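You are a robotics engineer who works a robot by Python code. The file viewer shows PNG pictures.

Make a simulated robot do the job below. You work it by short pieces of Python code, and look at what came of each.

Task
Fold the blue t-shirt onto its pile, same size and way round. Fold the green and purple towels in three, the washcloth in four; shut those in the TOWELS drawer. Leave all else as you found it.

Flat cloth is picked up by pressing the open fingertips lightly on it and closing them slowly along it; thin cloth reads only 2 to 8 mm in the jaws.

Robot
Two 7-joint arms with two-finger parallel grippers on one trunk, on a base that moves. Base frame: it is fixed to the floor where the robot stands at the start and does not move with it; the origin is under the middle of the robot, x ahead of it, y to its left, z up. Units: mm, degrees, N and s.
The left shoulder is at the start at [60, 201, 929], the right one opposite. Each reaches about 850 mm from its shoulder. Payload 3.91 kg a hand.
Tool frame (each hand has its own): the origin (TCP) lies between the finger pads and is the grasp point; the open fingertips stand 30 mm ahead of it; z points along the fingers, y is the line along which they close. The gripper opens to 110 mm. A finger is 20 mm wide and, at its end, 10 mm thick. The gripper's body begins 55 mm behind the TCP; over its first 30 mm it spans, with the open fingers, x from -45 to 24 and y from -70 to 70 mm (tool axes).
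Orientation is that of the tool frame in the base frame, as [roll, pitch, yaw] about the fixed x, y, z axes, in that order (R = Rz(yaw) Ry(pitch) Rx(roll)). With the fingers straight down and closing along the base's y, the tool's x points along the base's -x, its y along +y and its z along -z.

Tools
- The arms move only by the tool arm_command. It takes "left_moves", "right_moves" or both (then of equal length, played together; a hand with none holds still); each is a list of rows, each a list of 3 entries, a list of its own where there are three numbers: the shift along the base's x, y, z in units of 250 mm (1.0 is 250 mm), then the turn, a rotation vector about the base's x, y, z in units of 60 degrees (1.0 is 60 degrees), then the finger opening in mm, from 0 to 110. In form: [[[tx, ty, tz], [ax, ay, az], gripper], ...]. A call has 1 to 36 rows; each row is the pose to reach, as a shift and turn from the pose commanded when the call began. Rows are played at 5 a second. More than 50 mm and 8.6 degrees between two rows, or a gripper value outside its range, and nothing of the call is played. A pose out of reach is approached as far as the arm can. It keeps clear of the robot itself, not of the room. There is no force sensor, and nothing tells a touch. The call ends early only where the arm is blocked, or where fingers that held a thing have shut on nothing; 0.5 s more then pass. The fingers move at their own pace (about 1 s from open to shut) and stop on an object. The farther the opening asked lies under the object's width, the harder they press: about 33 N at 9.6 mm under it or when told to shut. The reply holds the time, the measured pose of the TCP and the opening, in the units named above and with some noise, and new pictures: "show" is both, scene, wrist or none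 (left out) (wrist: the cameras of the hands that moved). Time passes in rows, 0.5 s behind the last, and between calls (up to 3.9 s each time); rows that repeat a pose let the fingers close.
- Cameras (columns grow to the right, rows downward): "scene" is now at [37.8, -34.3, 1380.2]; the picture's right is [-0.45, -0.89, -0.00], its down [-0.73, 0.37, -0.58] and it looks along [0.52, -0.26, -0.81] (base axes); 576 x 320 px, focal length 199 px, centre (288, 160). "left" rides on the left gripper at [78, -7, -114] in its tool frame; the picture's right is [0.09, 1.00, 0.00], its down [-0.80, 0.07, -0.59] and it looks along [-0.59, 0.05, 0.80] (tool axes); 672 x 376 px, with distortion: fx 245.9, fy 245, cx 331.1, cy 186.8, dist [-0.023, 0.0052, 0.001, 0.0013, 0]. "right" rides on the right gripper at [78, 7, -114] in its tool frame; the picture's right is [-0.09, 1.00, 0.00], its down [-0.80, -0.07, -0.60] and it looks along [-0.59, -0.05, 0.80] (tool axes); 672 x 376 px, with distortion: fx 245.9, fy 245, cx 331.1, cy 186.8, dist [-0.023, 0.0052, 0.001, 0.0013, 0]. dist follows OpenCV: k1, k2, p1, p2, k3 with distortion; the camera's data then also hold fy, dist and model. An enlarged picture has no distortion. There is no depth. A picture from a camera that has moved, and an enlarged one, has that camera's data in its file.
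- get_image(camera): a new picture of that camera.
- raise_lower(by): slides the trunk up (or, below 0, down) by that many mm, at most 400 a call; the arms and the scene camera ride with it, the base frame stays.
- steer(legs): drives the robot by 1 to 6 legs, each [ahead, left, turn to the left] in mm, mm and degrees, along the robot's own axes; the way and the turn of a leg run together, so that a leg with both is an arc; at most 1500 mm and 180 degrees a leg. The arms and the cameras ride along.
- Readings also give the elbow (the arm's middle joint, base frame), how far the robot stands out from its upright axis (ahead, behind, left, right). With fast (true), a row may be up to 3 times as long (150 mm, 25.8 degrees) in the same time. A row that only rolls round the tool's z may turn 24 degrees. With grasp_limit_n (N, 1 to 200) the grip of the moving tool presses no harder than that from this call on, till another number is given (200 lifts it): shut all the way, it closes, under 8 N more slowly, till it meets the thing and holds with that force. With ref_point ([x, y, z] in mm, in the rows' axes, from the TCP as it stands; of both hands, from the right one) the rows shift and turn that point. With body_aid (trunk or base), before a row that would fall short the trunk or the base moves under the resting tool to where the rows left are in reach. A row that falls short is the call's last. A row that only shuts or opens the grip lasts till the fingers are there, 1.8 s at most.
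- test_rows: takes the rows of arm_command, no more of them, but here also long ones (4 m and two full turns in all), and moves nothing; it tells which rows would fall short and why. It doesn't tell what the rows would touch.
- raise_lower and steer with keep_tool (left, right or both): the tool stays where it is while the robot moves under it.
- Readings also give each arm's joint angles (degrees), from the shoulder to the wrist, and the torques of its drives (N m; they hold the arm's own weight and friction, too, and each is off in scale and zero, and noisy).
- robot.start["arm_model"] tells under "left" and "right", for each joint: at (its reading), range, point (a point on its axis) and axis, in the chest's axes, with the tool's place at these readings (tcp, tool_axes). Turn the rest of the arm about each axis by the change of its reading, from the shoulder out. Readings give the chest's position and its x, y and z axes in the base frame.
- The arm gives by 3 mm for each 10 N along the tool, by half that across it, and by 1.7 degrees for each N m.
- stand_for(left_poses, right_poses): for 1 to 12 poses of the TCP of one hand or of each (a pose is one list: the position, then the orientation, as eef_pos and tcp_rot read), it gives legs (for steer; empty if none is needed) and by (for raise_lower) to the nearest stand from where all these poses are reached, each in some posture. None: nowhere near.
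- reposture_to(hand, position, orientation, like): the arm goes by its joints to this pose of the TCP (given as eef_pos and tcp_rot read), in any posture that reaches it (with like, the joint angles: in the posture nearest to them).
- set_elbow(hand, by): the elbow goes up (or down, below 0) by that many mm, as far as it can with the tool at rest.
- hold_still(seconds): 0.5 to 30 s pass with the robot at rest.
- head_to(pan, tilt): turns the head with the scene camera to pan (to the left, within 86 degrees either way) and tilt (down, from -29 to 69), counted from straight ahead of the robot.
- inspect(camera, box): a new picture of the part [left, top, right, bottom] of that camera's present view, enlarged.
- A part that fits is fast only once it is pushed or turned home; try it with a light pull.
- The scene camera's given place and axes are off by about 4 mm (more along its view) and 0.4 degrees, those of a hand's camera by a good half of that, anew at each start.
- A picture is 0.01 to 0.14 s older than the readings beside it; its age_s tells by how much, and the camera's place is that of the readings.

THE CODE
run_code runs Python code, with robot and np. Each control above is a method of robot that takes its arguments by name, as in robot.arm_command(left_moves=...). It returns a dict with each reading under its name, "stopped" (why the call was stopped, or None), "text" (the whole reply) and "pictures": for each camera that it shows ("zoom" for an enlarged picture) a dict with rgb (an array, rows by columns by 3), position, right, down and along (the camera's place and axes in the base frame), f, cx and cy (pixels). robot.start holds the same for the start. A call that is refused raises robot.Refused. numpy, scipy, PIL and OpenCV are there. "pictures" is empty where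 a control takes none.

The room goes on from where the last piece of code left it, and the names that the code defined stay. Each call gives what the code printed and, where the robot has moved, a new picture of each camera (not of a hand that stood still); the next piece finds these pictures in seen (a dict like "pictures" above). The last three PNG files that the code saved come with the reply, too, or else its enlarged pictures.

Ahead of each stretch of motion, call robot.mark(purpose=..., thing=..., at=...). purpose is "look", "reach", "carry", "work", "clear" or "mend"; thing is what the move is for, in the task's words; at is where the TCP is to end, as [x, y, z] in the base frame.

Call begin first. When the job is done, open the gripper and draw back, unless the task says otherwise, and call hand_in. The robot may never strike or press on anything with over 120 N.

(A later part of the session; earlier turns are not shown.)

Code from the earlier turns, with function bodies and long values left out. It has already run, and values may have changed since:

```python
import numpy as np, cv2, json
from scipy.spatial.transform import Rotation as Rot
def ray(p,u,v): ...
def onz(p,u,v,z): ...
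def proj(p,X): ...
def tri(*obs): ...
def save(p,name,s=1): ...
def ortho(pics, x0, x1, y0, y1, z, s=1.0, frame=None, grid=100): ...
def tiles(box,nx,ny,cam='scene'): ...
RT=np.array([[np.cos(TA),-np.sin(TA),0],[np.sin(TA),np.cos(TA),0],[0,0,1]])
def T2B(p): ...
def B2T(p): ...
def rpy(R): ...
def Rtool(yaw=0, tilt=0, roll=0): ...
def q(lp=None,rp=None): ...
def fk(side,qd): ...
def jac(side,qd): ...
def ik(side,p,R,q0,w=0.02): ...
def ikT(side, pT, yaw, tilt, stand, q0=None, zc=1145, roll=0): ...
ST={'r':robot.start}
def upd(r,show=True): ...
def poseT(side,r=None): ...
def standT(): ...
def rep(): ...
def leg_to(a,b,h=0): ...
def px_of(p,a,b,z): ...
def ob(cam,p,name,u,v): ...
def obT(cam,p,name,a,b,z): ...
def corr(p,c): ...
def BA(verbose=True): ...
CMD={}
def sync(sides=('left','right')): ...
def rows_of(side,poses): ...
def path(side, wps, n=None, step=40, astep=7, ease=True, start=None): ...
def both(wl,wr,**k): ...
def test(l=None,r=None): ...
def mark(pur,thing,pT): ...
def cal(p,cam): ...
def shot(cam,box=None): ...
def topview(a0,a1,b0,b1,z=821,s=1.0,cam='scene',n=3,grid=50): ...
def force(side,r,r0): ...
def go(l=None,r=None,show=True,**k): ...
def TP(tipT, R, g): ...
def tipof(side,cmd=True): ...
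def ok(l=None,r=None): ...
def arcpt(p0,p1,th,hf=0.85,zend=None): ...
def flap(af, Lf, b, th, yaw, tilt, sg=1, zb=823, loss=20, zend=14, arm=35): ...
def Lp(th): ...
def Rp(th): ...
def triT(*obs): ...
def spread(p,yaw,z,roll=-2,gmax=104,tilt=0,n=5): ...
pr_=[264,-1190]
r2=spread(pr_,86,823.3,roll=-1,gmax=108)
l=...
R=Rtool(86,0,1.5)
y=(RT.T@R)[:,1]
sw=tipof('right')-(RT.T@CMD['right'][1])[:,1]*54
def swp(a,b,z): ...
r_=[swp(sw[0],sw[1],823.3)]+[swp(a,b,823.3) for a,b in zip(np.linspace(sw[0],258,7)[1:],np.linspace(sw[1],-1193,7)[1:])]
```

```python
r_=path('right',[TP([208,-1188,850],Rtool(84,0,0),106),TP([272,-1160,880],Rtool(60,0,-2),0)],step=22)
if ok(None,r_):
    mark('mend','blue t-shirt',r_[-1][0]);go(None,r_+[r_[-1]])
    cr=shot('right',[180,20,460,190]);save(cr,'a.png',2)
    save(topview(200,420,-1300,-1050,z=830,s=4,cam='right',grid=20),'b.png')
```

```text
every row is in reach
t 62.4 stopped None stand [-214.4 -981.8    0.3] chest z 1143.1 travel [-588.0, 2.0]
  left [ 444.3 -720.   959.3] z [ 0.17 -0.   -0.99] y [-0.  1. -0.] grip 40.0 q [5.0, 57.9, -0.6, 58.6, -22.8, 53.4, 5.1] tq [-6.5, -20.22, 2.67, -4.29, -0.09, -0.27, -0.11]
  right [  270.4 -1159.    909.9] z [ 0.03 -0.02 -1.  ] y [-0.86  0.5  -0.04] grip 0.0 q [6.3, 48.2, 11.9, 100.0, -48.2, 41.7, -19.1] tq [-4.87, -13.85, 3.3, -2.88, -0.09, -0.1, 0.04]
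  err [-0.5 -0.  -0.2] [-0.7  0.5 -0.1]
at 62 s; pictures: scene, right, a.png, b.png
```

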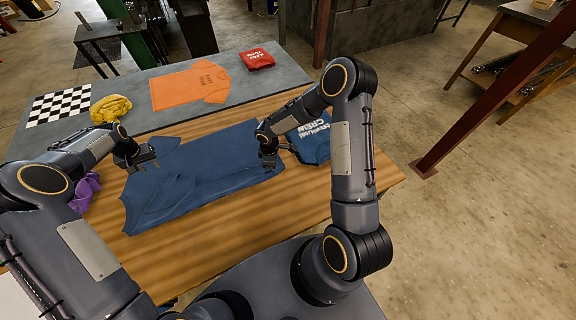

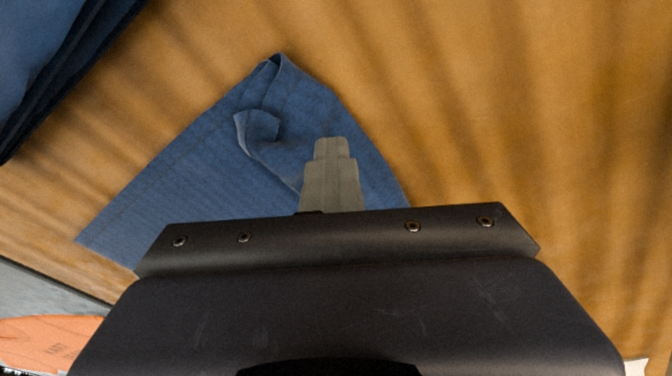

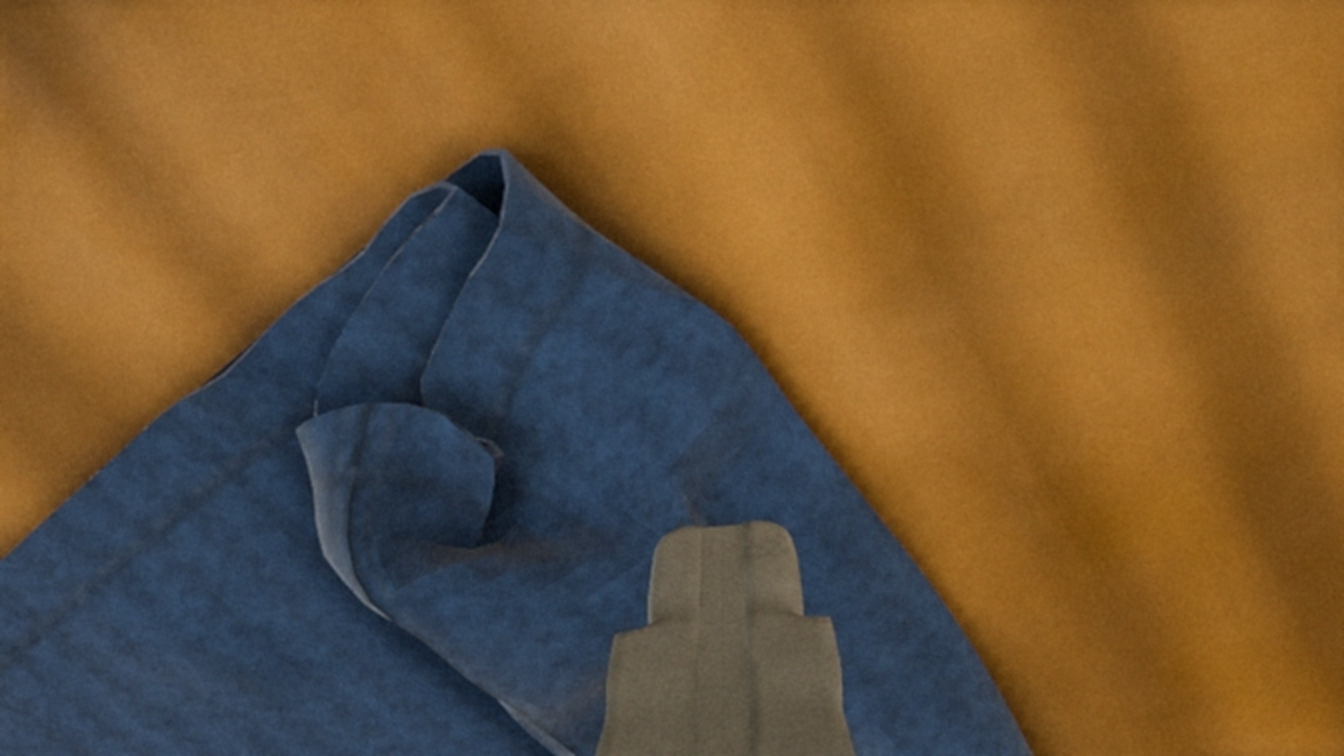

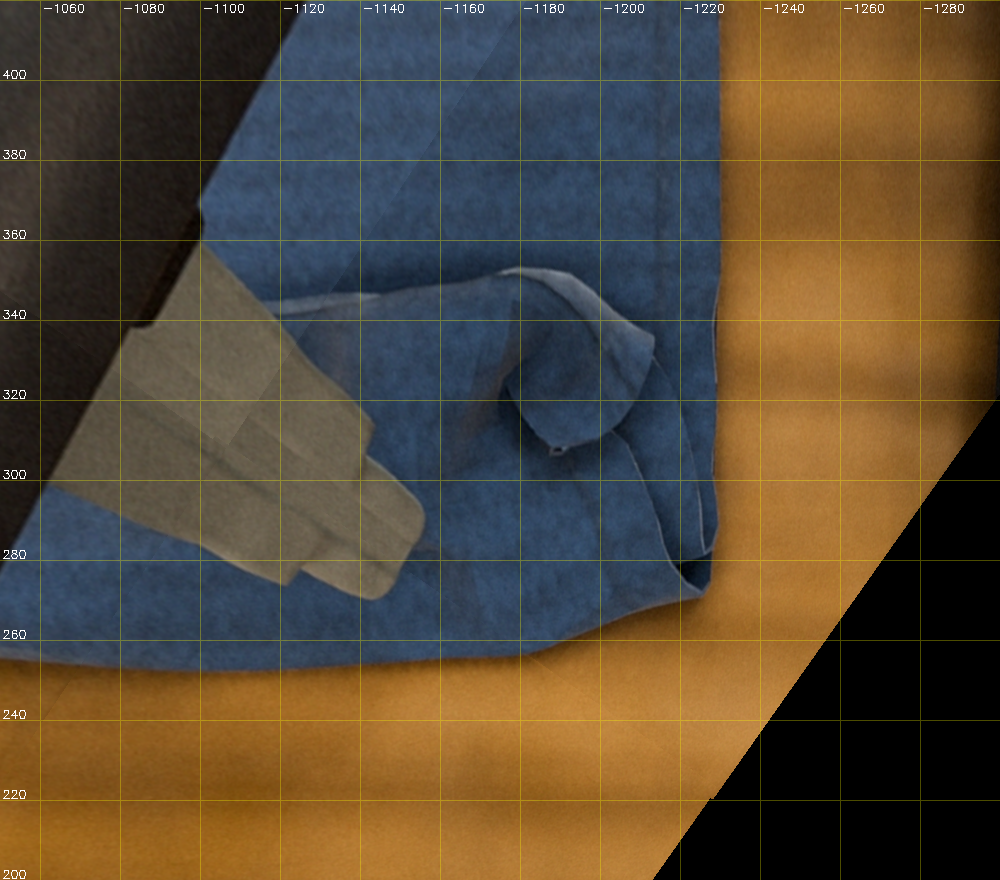

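```python
pr_=[282,-1176]
r_=path('right',[TP([*pr_,850],Rtool(60,0,-2),0),TP([*pr_,823],Rtool(60,0,-2),0)],step=20)
r2=spread(pr_,60,822.6,roll=-2,gmax=104,n=6)
if ok(None,r_+r2):
    mark('mend','blue t-shirt',r2[-1][0]);go(None,r_+r2+[r2[-1]])
    save(shot('right',[160,20,500,220]),'a.png',2)
```

```text
every row is in reach
t 64.8 stopped None stand [-214.4 -981.8    0.3] chest z 1143.2 travel [-588.0, 2.0]
  left [ 443.7 -720.2  959.7] z [ 0.17 -0.   -0.99] y [-0.  1. -0.] grip 40.0 q [4.9, 57.9, -0.6, 58.8, -22.8, 53.4, 5.1] tq [-6.34, -19.35, 2.36, -5.07, -0.1, -0.25, -0.07]
  right [  325.5 -1200.8   855.2] z [ 0.02 -0.02 -1.  ] y [-0.87  0.5  -0.03] grip 104.3 q [13.0, 59.2, 12.5, 84.7, -48.7, 43.8, -28.9] tq [-4.2, -13.8, 2.99, -3.64, -0.27, -0.2, -0.02]
  err [-1.1 -0.2  0.2] [-0.6  0.6  0.8]
at 65 s; pictures: scene, right, a.png
```

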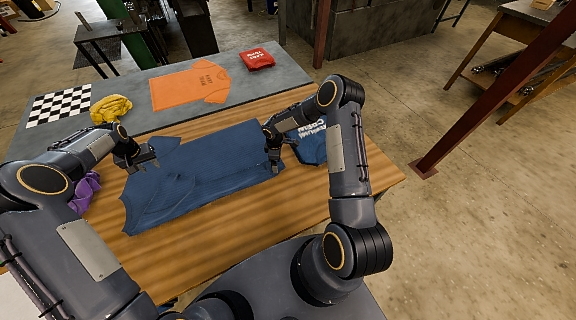

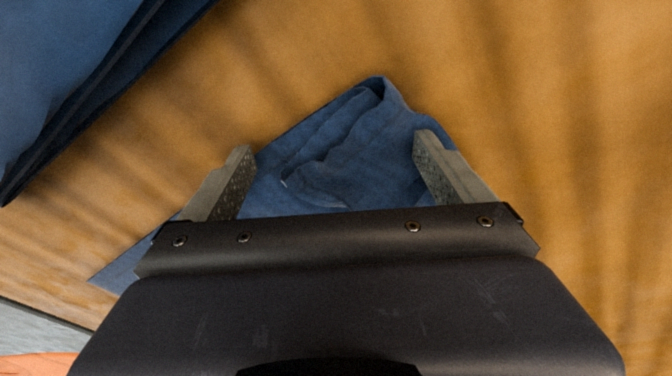

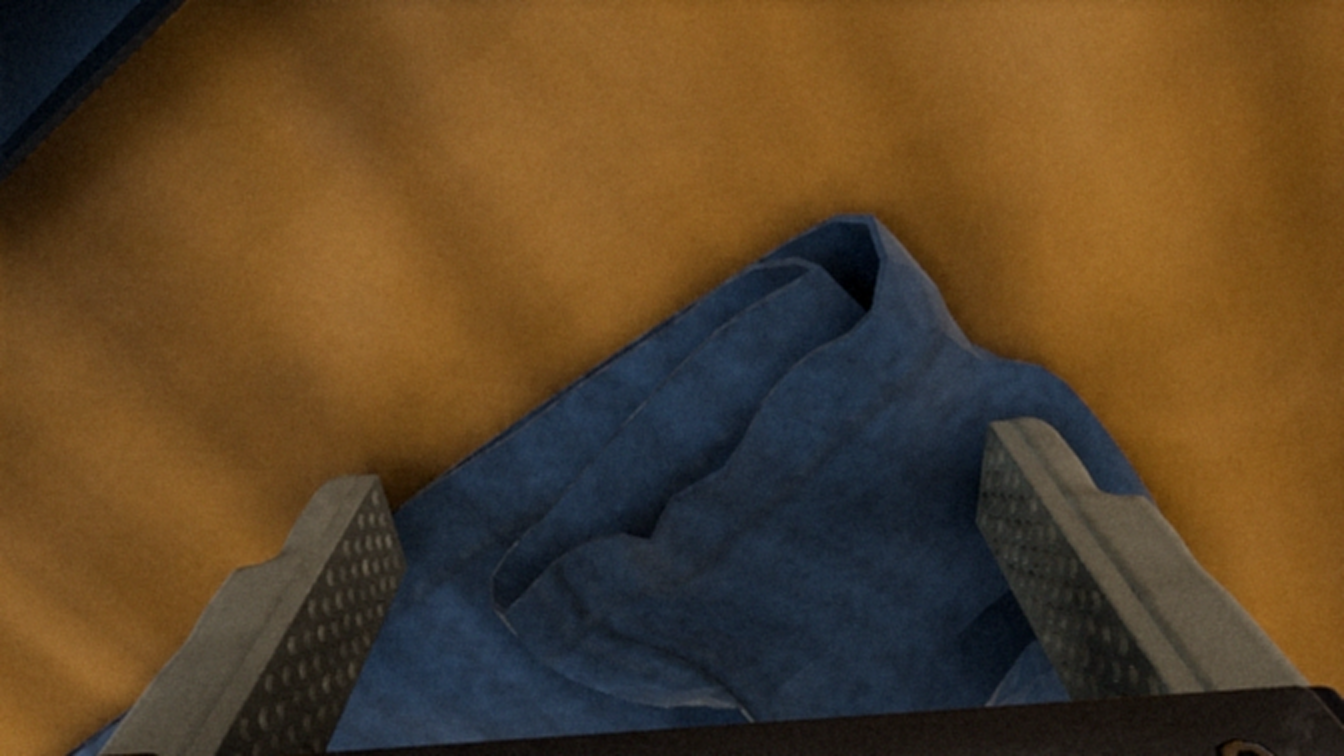

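```python
def q2(lp=None,rp=None):
    kw={}
    if lp: kw['left_poses']=[list(T2B(p))+rpy(R) for p,R,g in lp]
    if rp: kw['right_poses']=[list(T2B(p))+rpy(R) for p,R,g in rp]
    s=robot.stand_for(**kw);t=s['text'].replace('\n',' ')
    if s.get('legs'):
        st=standT();l=s['legs'][0];d=Rot.from_euler('z',st[2],degrees=True).apply([l[0],l[1],0]);t+=' -> %s'%(st[:2]+d[:2]).round()
    return t
for a in (650,690,720,750,780):
    print(a,q2([TP([a,-728,822],Rtool(-121),30)],[TP([a,-1230,822],Rtool(90),30)]))
for a0 in (20,45,60):
    st=(a0,-982,0)
    for p,y in [([718,-728,852],-121),([530,-728,1040],-90),([340,-728,860],-59),([305,-745,855],-59)]: print(a0,'L',p,ikT('left',p,y,0,st,q0=[5,60,0,60,-20,55,-90],zc=1143))
```

```text
650 legs: [[300.0, 0.0, 0.0]] by: 0.0 -> [  86. -980.]
690 legs: [[300.0, 0.0, 0.0]] by: 0.0 -> [  86. -980.]
720 legs: [[300.0, 0.0, 0.0]] by: 0.0 -> [  86. -980.]
750 legs: [[300.0, 0.0, 0.0]] by: 0.0 -> [  86. -980.]
780 legs: None by: None
20 L [718, -728, 852] (array([   7.,   91.,    1.,   11.,  -21.,   77., -124.]), np.float64(0.1), array([394., 240., -17.]))
20 L [530, -728, 1040] (array([ -0.,  34.,  -3.,  89., -22.,  59., -81.]), np.float64(0.0), array([247., 298., 264.]))
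20 L [340, -728, 860] (array([ -8.,  46., -28., 130.,  -2.,   4., -68.]), np.float64(0.0), array([299., 251., 233.]))
20 L [305, -745, 855] (array([-10.,  48., -27., 136.,   3.,  -4., -70.]), np.float64(0.0), array([305., 241., 228.]))
45 L [718, -728, 852] (array([   8.,   80.,    2.,   33.,  -24.,   66., -119.]), np.float64(0.0), array([388., 265.,  41.]))
45 L [530, -728, 1040] (array([ -0.,  30.,  -3.,  95., -22.,  56., -79.]), np.float64(0.0), array([229., 302., 274.]))
45 L [340, -728, 860] (array([ -7.,  45., -28., 134.,  -1.,  -0., -71.]), np.float64(0.0), array([297., 254., 234.]))
45 L [305, -745, 855] (array([ -8.,  48., -26., 141.,   4.,  -9., -73.]), np.float64(0.0), array([306., 249., 225.]))
60 L [718, -728, 852] (array([   8.,   76.,    2.,   42.,  -25.,   62., -117.]), np.float64(0.0), array([383., 274.,  61.]))
60 L [530, -728, 1040] (array([ -0.,  28.,  -3.,  98., -23.,  55., -79.]), np.float64(0.0), array([219., 304., 280.]))
60 L [340, -728, 860] (array([ -7.,  45., -28., 137.,   0.,  -3., -72.]), np.float64(0.0), array([297., 258., 234.]))
60 L [305, -745, 855] (array([ -6.,  48., -26., 143.,   4., -12., -74.]), np.float64(0.0), array([308., 254., 222.]))
at 65 s; pictures: scene
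```

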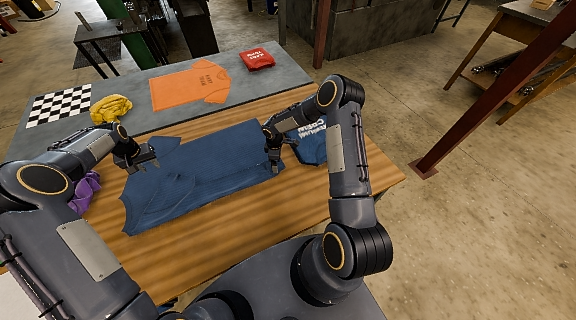

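```python
l,r_=both([TP([455,-728,900],Rtool(-121),32)],[TP([330,-1200,850],Rtool(62),100),TP([375,-1198,900],Rtool(92),32)],astep=8)
if ok(l,r_):
    mark('reach','blue t-shirt',[715,-728,930]);go(l,r_)
    save(topview(100,850,-1350,-450,s=1.3),'a.png')
```

```text
every row is in reach
t 68.8 stopped None stand [-214.4 -981.8    0.3] chest z 1144.2 travel [-588.0, 2.0]
  left [ 454.6 -727.8  930.3] z [-0.  0. -1.] y [ 0.86 -0.52 -0.  ] grip 34.2 q [11.3, 70.8, 19.7, 40.0, -40.6, 73.3, -112.8] tq [-6.82, -21.78, 3.1, -3.92, -0.12, -0.17, -0.02]
  right [  375.1 -1197.7   930. ] z [-0. -0. -1.] y [-1.   -0.03  0.  ] grip 32.2 q [14.4, 58.3, 23.2, 71.7, -46.8, 61.1, -66.9] tq [-6.12, -16.82, 4.45, -3.74, 0.04, 0.03, 0.06]
  err [-0.4  0.2  0.3] [ 0.1  0.3 -0. ]
at 69 s; pictures: scene, right, left, a.png
```

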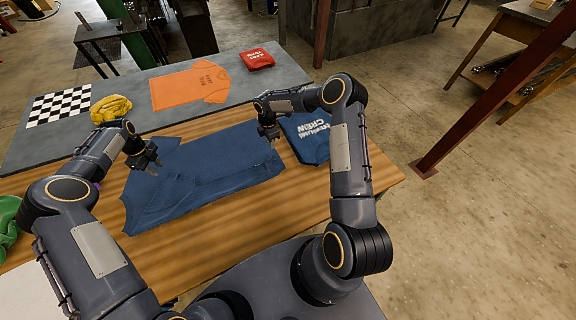

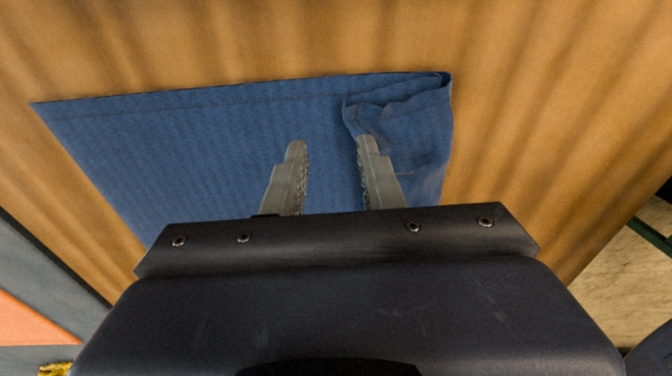

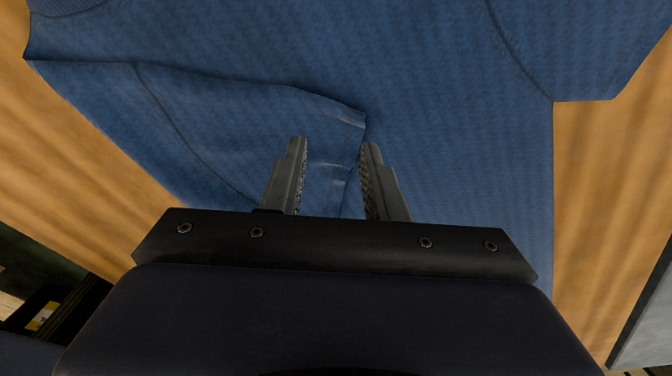

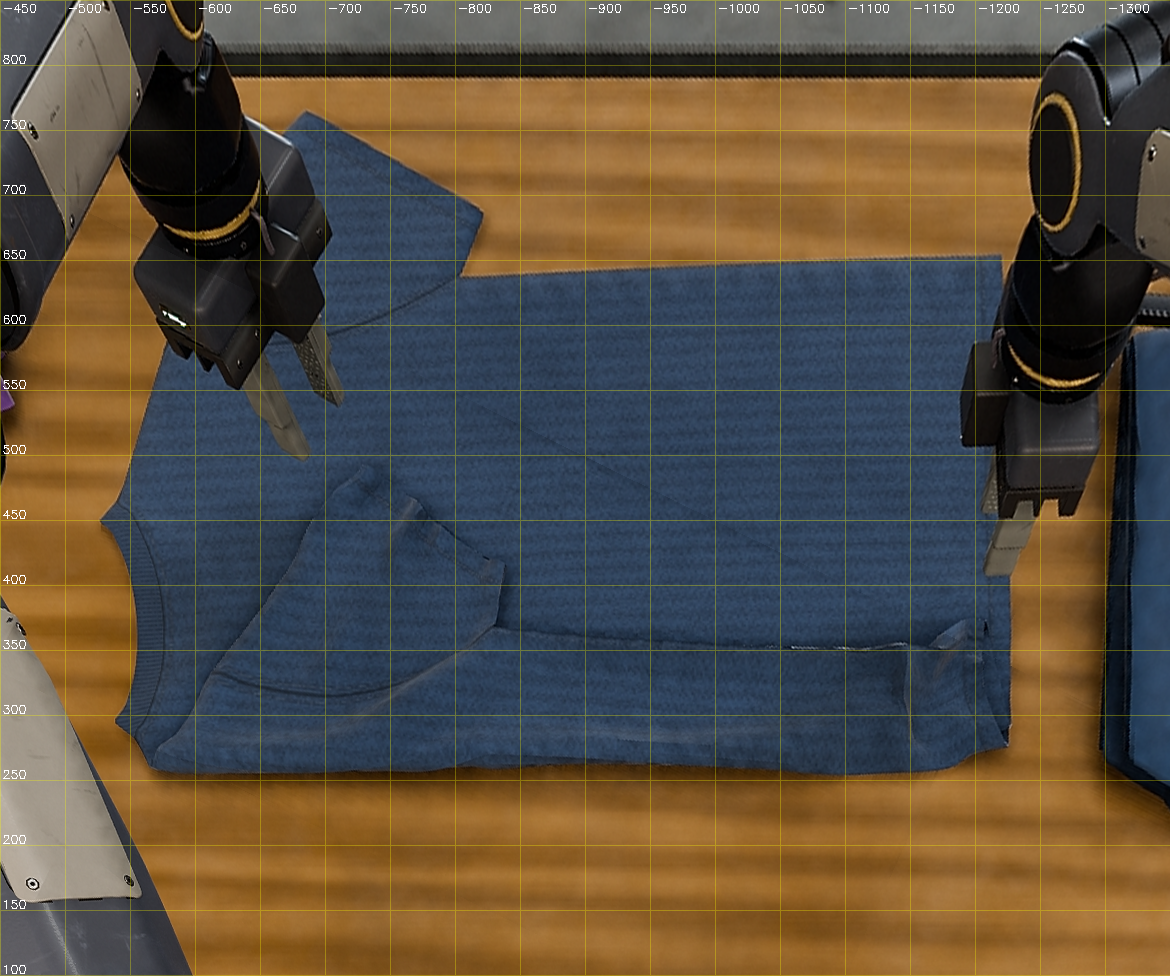

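```python
def drive(a,b,h=0,**k):
    lg=leg_to(a,b,h);res=robot.steer(legs=[lg],**k);ST['r']=res
    odd=[ln for ln in res['text'].split('\n') if ln.split(':')[0] not in robot.start and 'joints allow' not in ln]
    if odd: print('NOTE',odd)
    sync();rep();return res
mark('reach','blue t-shirt',[710,-728,930])
drive(40,-982,0.3)
save(topview(200,850,-1350,-450,s=1.3),'a.png')
save(topview(600,820,-880,-600,z=822.5,s=3,cam='left',grid=20),'b.png')
save(topview(520,720,-1300,-1100,z=822.5,s=3,cam='right',grid=20),'c.png')
```

```text
t 71.1 stopped None stand [  39.3 -987.     0.3] chest z 1144.2 travel [-588.0, 2.0]
  left [ 710.1 -731.3  929.9] z [-0.  0. -1.] y [ 0.86 -0.52 -0.  ] grip 34.2 q [11.3, 70.8, 19.7, 39.9, -40.6, 73.3, -112.8] tq [-7.33, -22.01, 3.19, -4.33, -0.16, -0.19, 0.01]
  right [  629.  -1201.    929.7] z [-0. -0. -1.] y [-1.   -0.03  0.  ] grip 32.2 q [14.4, 58.3, 23.2, 71.6, -46.8, 61.2, -66.9] tq [-6.0, -16.88, 4.46, -3.76, 0.0, -0.03, 0.06]
at 71 s; pictures: scene, right, left, a.png, b.png, c.png
```

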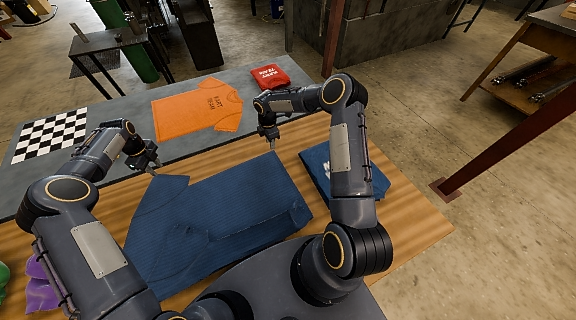

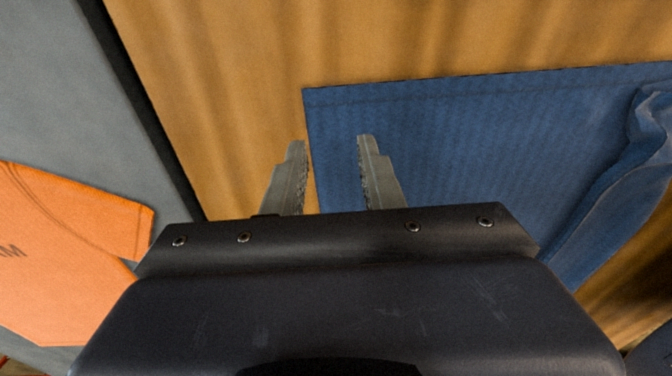

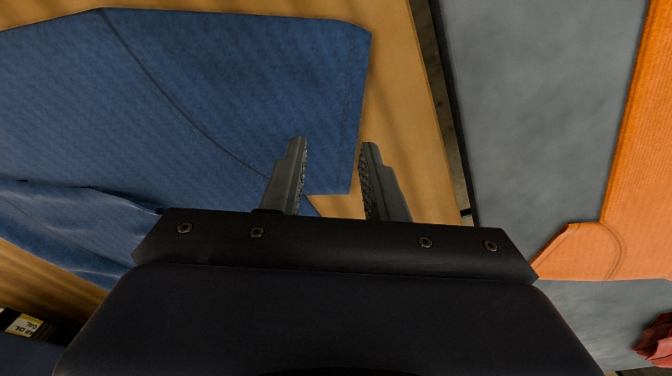

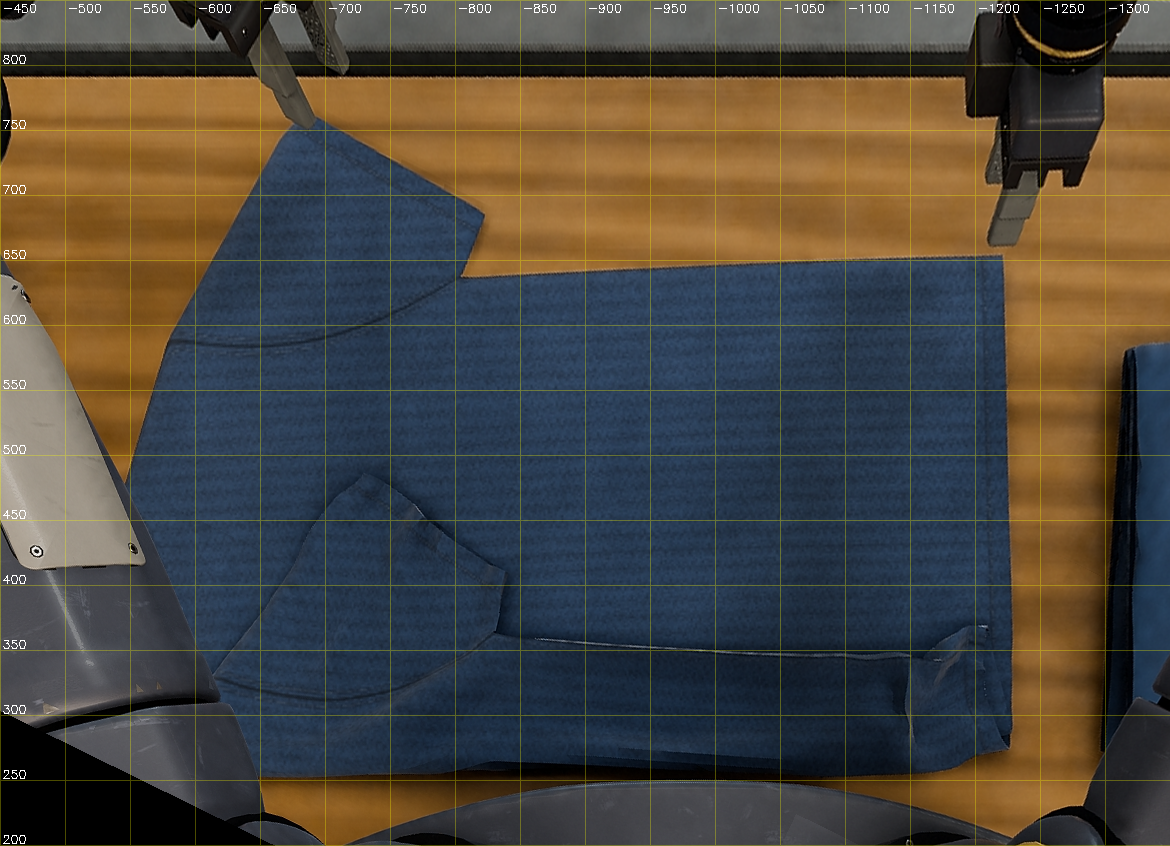

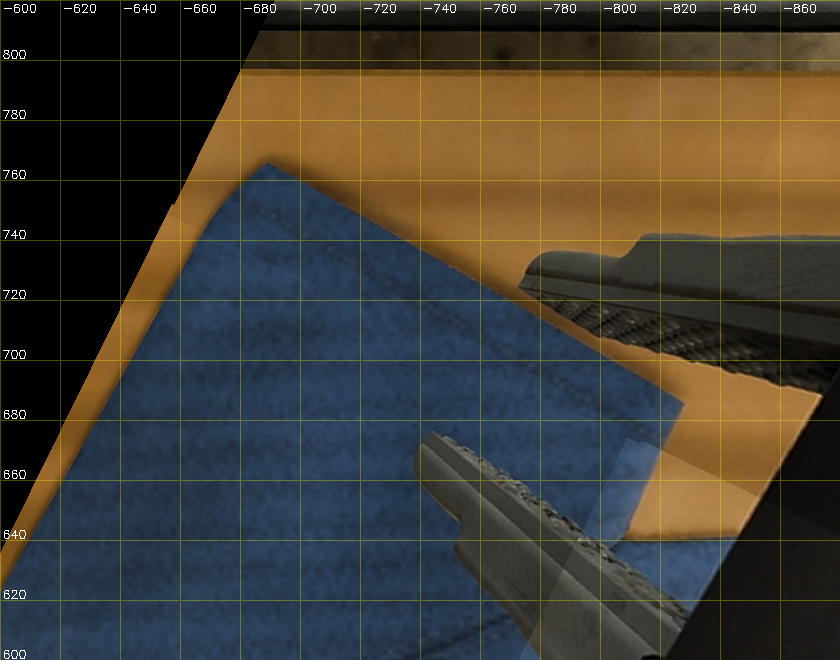

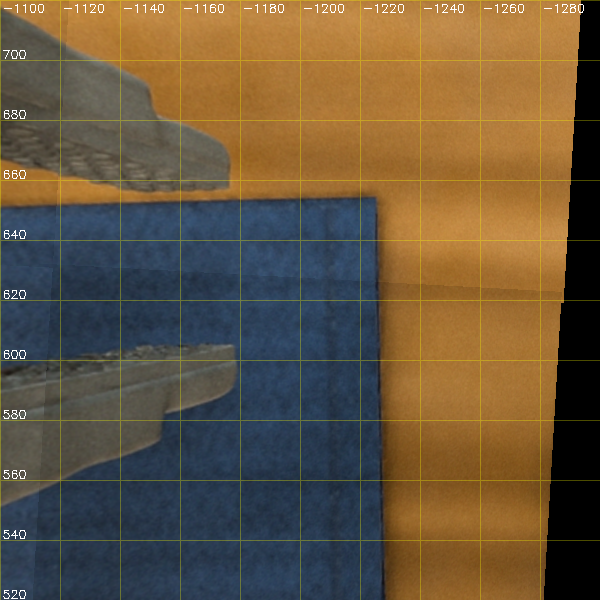

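```python
def pinch_rows(inner,n,yaw,g0,z,tilt=0,steps=(0.8,0.6,0.4),gend=5):
    # inner: place of the inner finger's face; n: unit vector to the outer finger
    inner=np.array(inner,float);n=np.array(n,float);R=Rtool(yaw,tilt)
    c=inner+n*g0/2
    down=[TP([*c,z+12],R,g0),TP([*c,z+3],R,g0),TP([*c,z],R,g0),TP([*c,z],R,g0)]
    cl=[TP([*(inner+n*g0*f/2),z],R,g0*f) for f in steps]+[TP([*(inner+n*gend/2),z],R,0)]*2
    return down,cl
nL=np.array([0.868,-0.496]);inL=np.array([738.2,-736.7])-39*nL
nR=np.array([1.0,0.03]);inR=np.array([615,-1209.])
dL,cL=pinch_rows(inL,nL,-119.7,32,820.3);dR,cR=pinch_rows(inR,nR,91.7,32,820.3)
l,r_=both([dL[0]],[dR[0]],step=30)
l+=dL[1:];r_+=dR[1:]
if ok(l+cL,r_+cR):
    r0=ST['r'];mark('reach','blue t-shirt',l[-1][0]);res=go(l,r_)
    print(force('left',res,r0),force('right',res,r0))
    save(np.concatenate([shot('left',[230,100,430,212])['rgb'],shot('right',[230,100,430,212])['rgb']],1),'a.png')
```

```text
every row is in reach
t 73.3 stopped None stand [  39.4 -987.     0.3] chest z 1144.3 travel [-588.0, 2.0]
  left [ 718.  -725.4  852.3] z [ 0. -0. -1.] y [ 0.87 -0.5   0.  ] grip 32.3 q [12.7, 80.9, 18.2, 32.1, -40.9, 68.8, -114.2] tq [-6.26, -18.91, 2.23, -2.96, -0.14, 0.03, -0.08]
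  right [  631.2 -1208.6   852.4] z [-0. -0. -1.] y [-1.   -0.03  0.  ] grip 32.3 q [15.8, 66.9, 19.8, 68.4, -49.3, 54.5, -67.3] tq [-5.69, -14.77, 3.73, -3.15, 0.06, -0.3, 0.02]
  err [-0.2 -0.1  2. ] [ 0.2 -0.1  2.1]
[-1.1  0.1 -4.9] [ 0.8  0.5 -4.6]
at 73 s; pictures: scene, right, left, a.png
```

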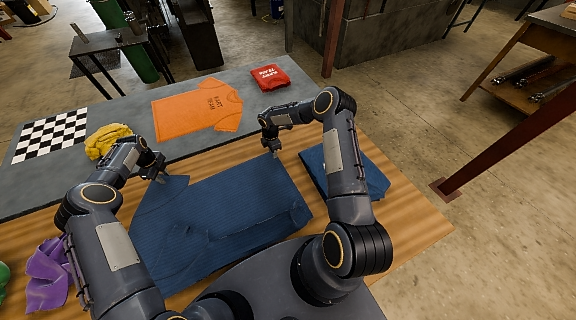

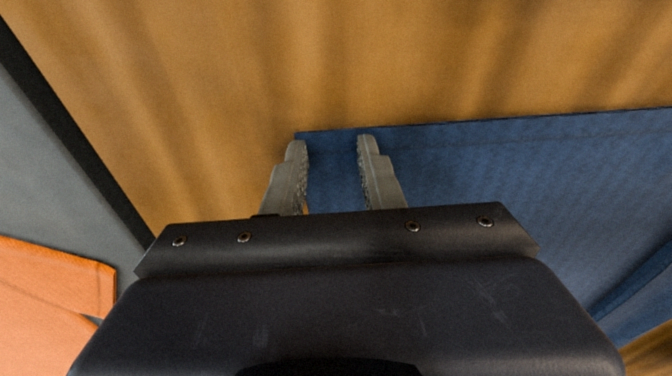

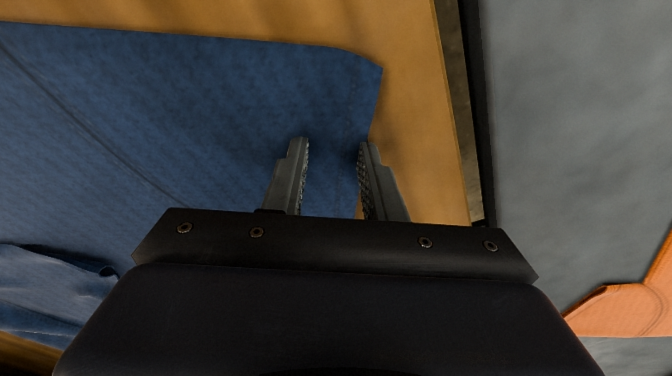

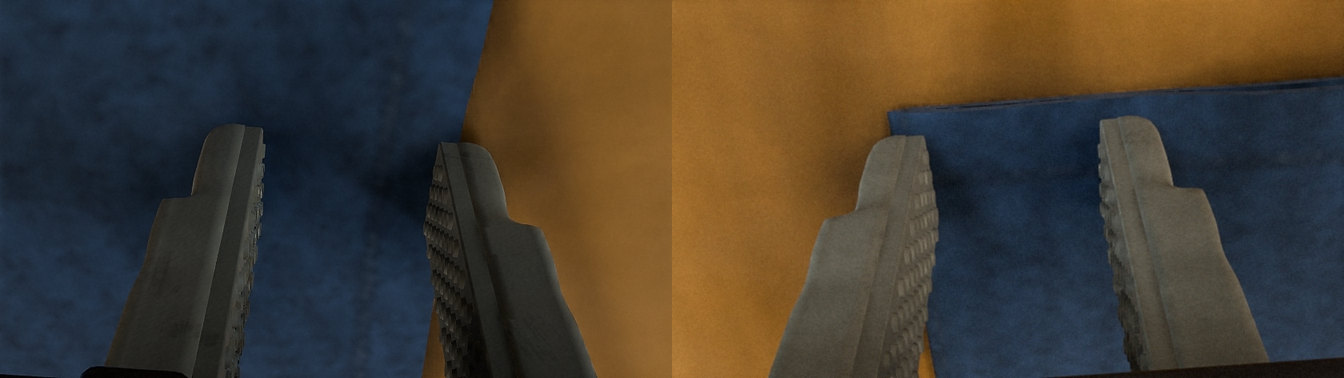

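```python
mark('work','blue t-shirt',cL[-1][0]);res=go(cL,cR)
save(np.concatenate([shot('left',[230,60,430,212])['rgb'],shot('right',[230,60,430,212])['rgb']],1),'a.png')
```

```text
t 75.2 stopped None stand [  39.4 -987.     0.3] chest z 1144.3 travel [-588.0, 2.0]
  left [ 706.6 -718.7  852.4] z [ 0.01  0.   -1.  ] y [ 0.87 -0.49  0.  ] grip 4.3 q [14.1, 77.8, 17.7, 38.4, -41.2, 66.0, -112.6] tq [-6.3, -19.08, 2.02, -3.22, -0.15, 0.03, -0.13]
  right [  618.4 -1208.5   852.7] z [ 0. -0. -1.] y [-1.   -0.03 -0.  ] grip 4.9 q [16.2, 65.1, 19.2, 72.5, -49.9, 52.4, -65.5] tq [-5.06, -14.39, 3.28, -2.4, 0.11, 0.22, 0.0]
  err [ 0.1 -0.1  2.1] [0.9 0.4 2.4]
at 75 s; pictures: scene, right, left, a.png
```

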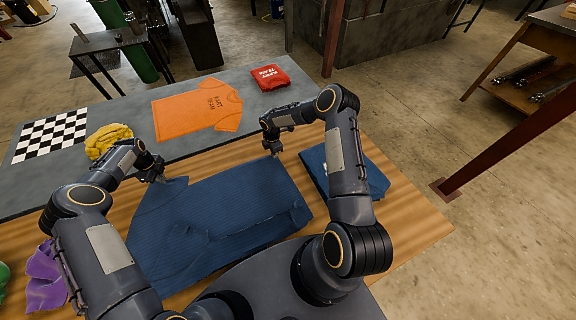

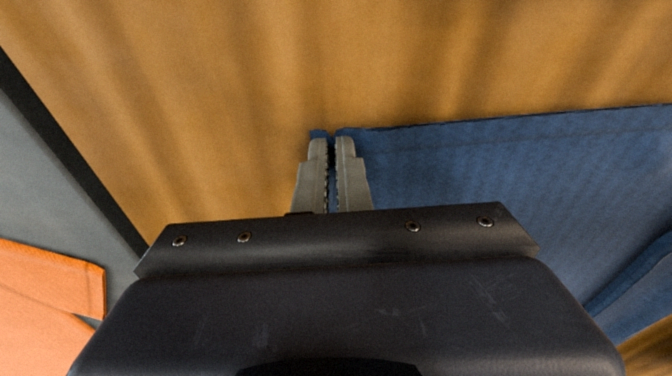

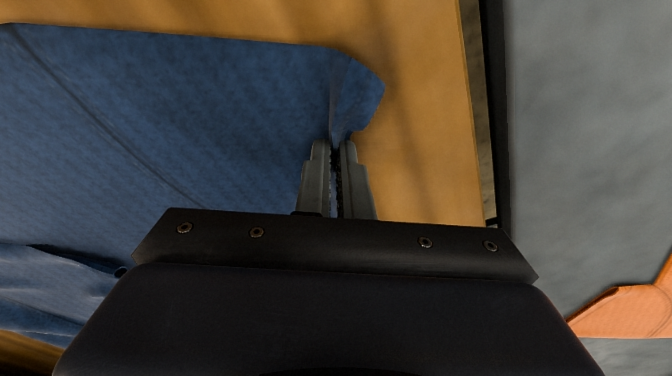

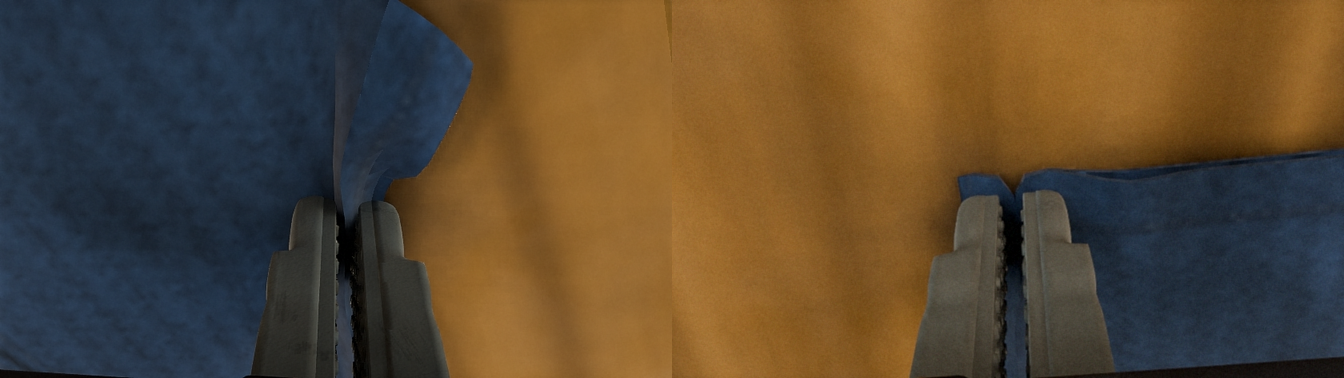

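```python
def foldpose(side_R0,p0,axis_pt,axis_dir,phi,Rad,keep,zb=822.5,zend=10,g=0):
    # rigid turn of a held edge about the fold line by phi; the hand keeps only `keep` degrees (at phi=180) of the turn about its own x
    d=np.array([*axis_dir,0.]);d/=np.linalg.norm(d);P=np.array([*axis_pt,zb]);v=np.array([p0[0],p0[1],zb])-P
    foot=P+d*(v@d);u=v-d*(v@d);u/=np.linalg.norm(u)
    ax=np.cross(u,[0,0,1.])
    Q=Rot.from_rotvec(ax*np.radians(phi)).as_matrix()
    tip_=foot+Rad*(Q@u)+np.array([0,0,zend*(phi/180)**2])
    R0=RT.T@side_R0;sg=np.sign(R0[:,0]@ax)
    Rn=Q@R0@Rot.from_rotvec([-sg*np.radians(phi*(1-keep/180)),0,0]).as_matrix()
    return TP(tip_,RT@Rn,g)
R0L=CMD['left'][1];R0R=CMD['right'][1];p0L=tipof('left');p0R=tipof('right')
axp=[531,-560];axd=[11,-660]
def Lp(ph): return foldpose(R0L,p0L,axp,axd,ph,np.interp(ph,[0,45,90,135,180],[172,169,168,164,157]),20,zend=12)
def Rp(ph): return foldpose(R0R,p0R,axp,axd,ph,np.interp(ph,[0,45,90,135,180],[75,73,71,66,59]),35,zend=12)
phs=[4,12,22,34,46,58,70,82,94,106,118,130,142,153,163,171,177,180]
l=[Lp(p) for p in phs];r_=[Rp(p) for p in phs]
def steps(rows,side):
    q=[CMD[side]]+rows
    return round(max(np.linalg.norm(q[i+1][0]-q[i][0]) for i in range(len(rows))),1),round(max(np.degrees(Rot.from_matrix(q[i+1][1]@q[i][1].T).magnitude()) for i in range(len(rows))),1)
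print(steps(l,'left'),steps(r_,'right'))
for i in (0,4,8,12,17): print(phs[i],l[i][0].round(),(RT.T@l[i][1])[:,2].round(2),(RT.T@l[i][1])[:,1].round(2),r_[i][0].round(),(RT.T@r_[i][1])[:,2].round(2))
ok(l,r_)
```

```text
(np.float64(35.9), np.float64(6.1)) (np.float64(16.3), np.float64(2.3))
4 [ 705. -720.  864.] [ 0.02  0.03 -1.  ] [ 0.87 -0.49 -0.  ] [  616. -1209.   858.] [ 0.01 -0.   -1.  ]
46 [ 647. -730.  973.] [ 0.15  0.34 -0.93] [ 0.93 -0.37  0.01] [  588. -1209.   905.] [ 0.16 -0.01 -0.99]
94 [ 517. -737. 1018.] [ 0.16  0.51 -0.84] [ 0.99 -0.04  0.17] [  528. -1210.   925.] [ 0.31 -0.01 -0.95]
142 [ 400. -736.  957.] [ 0.18  0.41 -0.89] [0.89 0.32 0.32] [  477. -1211.   897.] [ 0.46 -0.   -0.89]
180 [ 368. -729.  863.] [ 0.29  0.18 -0.94] [0.8  0.49 0.34] [  466. -1211.   859.] [ 0.57  0.   -0.82]
every row is in reach
at 75 s; pictures: scene
```

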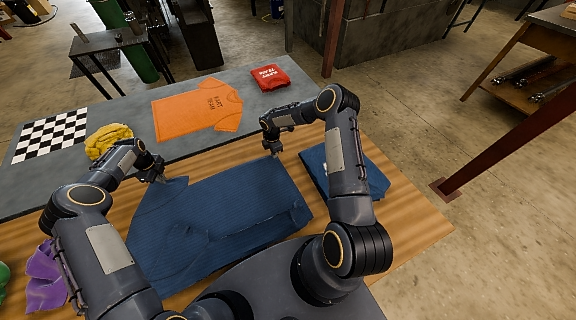

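```python
mark('work','blue t-shirt',l[-1][0]);go(l[:13],r_[:13])
save(topview(200,850,-1350,-450,s=1.3),'a.png')
```

```text
t 78.4 stopped None stand [  39.4 -987.     0.3] chest z 1143.5 travel [-588.0, 2.0]
  left [ 399.2 -736.2  957.8] z [ 0.17  0.41 -0.89] y [0.89 0.31 0.32] grip 4.1 q [-16.8, 32.7, -11.0, 132.0, -78.8, 40.4, 11.4] tq [-3.05, -10.46, 1.67, -1.71, -0.17, 0.46, -0.1]
  right [  476.5 -1211.1   896.6] z [ 0.46 -0.   -0.89] y [-0.89 -0.01 -0.46] grip 4.6 q [18.8, 42.2, 11.6, 127.2, -136.1, 28.7, 26.3] tq [-4.12, -11.39, 2.76, -1.67, -0.11, 0.18, -0.06]
  err [-0.9 -0.1  0.7] [-0.3 -0.2  0.1]
at 80 s; pictures: scene, right, left, a.png
```

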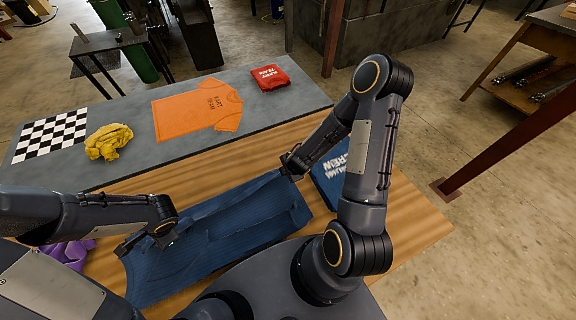

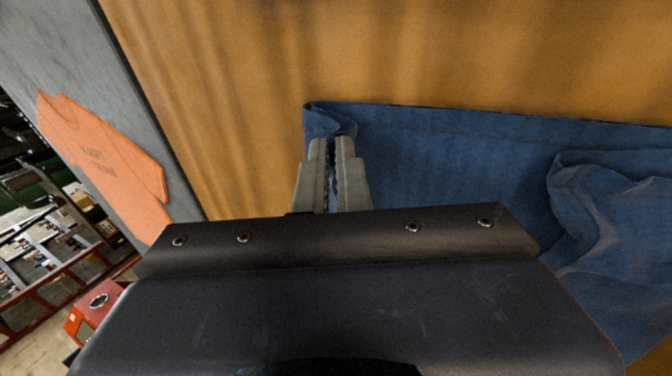

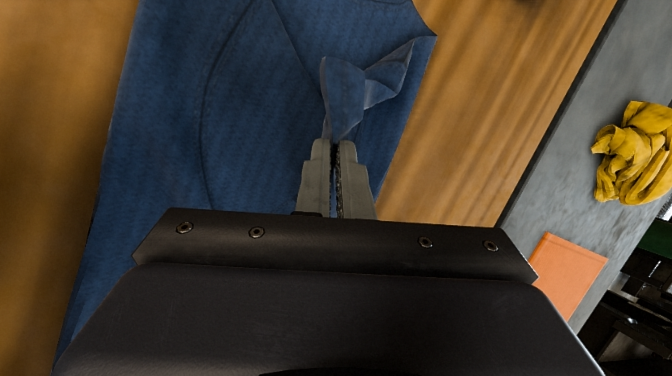

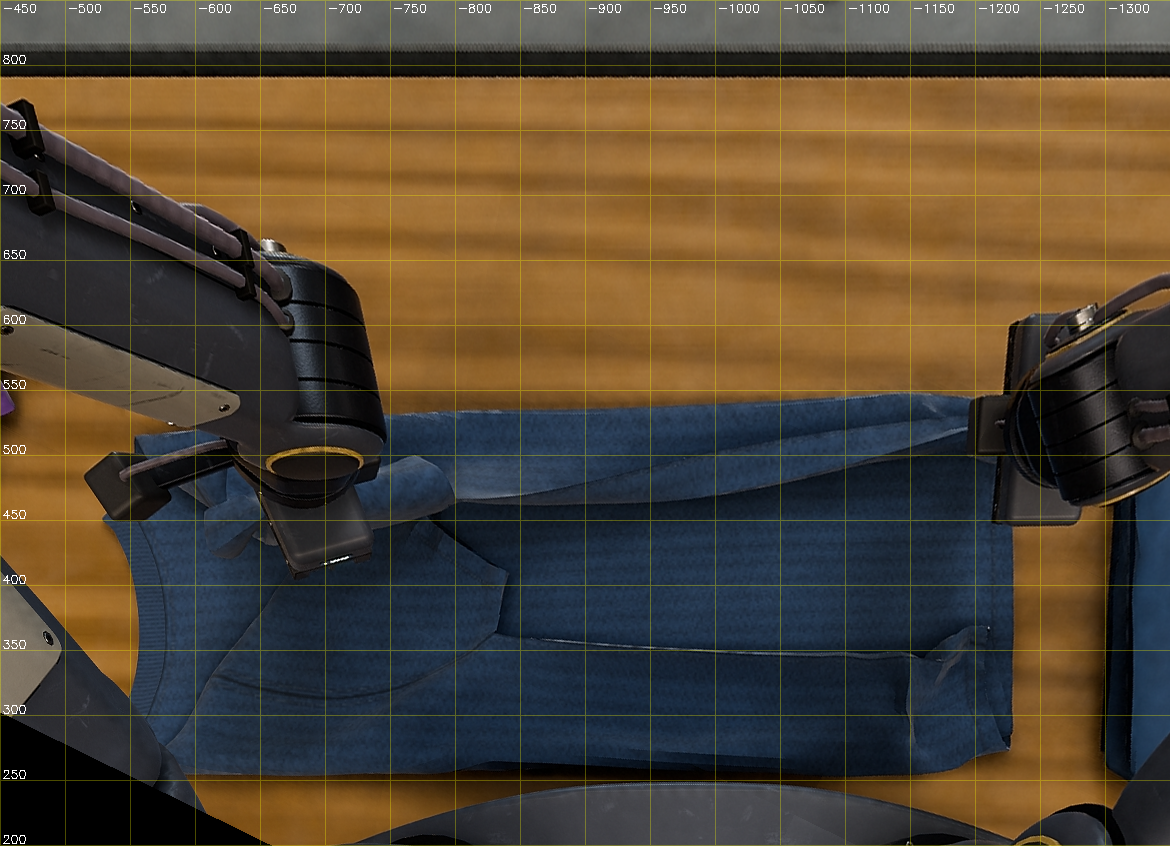

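```python
save(shot('left',[240,0,500,200]),'b.png',2)
if ok(l[13:],r_[13:]):
    go(l[13:],r_[13:])
    save(topview(200,850,-1350,-450,s=1.3),'a.png')
```

```text
every row is in reach
t 81.1 stopped None stand [  39.3 -987.     0.3] chest z 1143.6 travel [-588.0, 2.0]
  left [ 367.1 -729.4  864.1] z [ 0.29  0.18 -0.94] y [0.8  0.49 0.34] grip 4.1 q [8.4, 45.9, -4.7, 139.7, -141.3, 36.6, 70.0] tq [-3.39, -11.0, 1.61, 1.04, -0.02, 0.32, -0.04]
  right [  465.  -1211.8   859.9] z [ 0.58  0.   -0.82] y [-0.82 -0.01 -0.58] grip 4.6 q [30.7, 53.3, 17.8, 130.4, -159.3, 45.4, 37.8] tq [-3.84, -11.07, 3.46, -0.01, -0.43, 0.5, 0.01]
  err [-0.9  0.   1.4] [-0.7 -0.5  0.8]
at 81 s; pictures: scene, right, left, b.png, a.png
```

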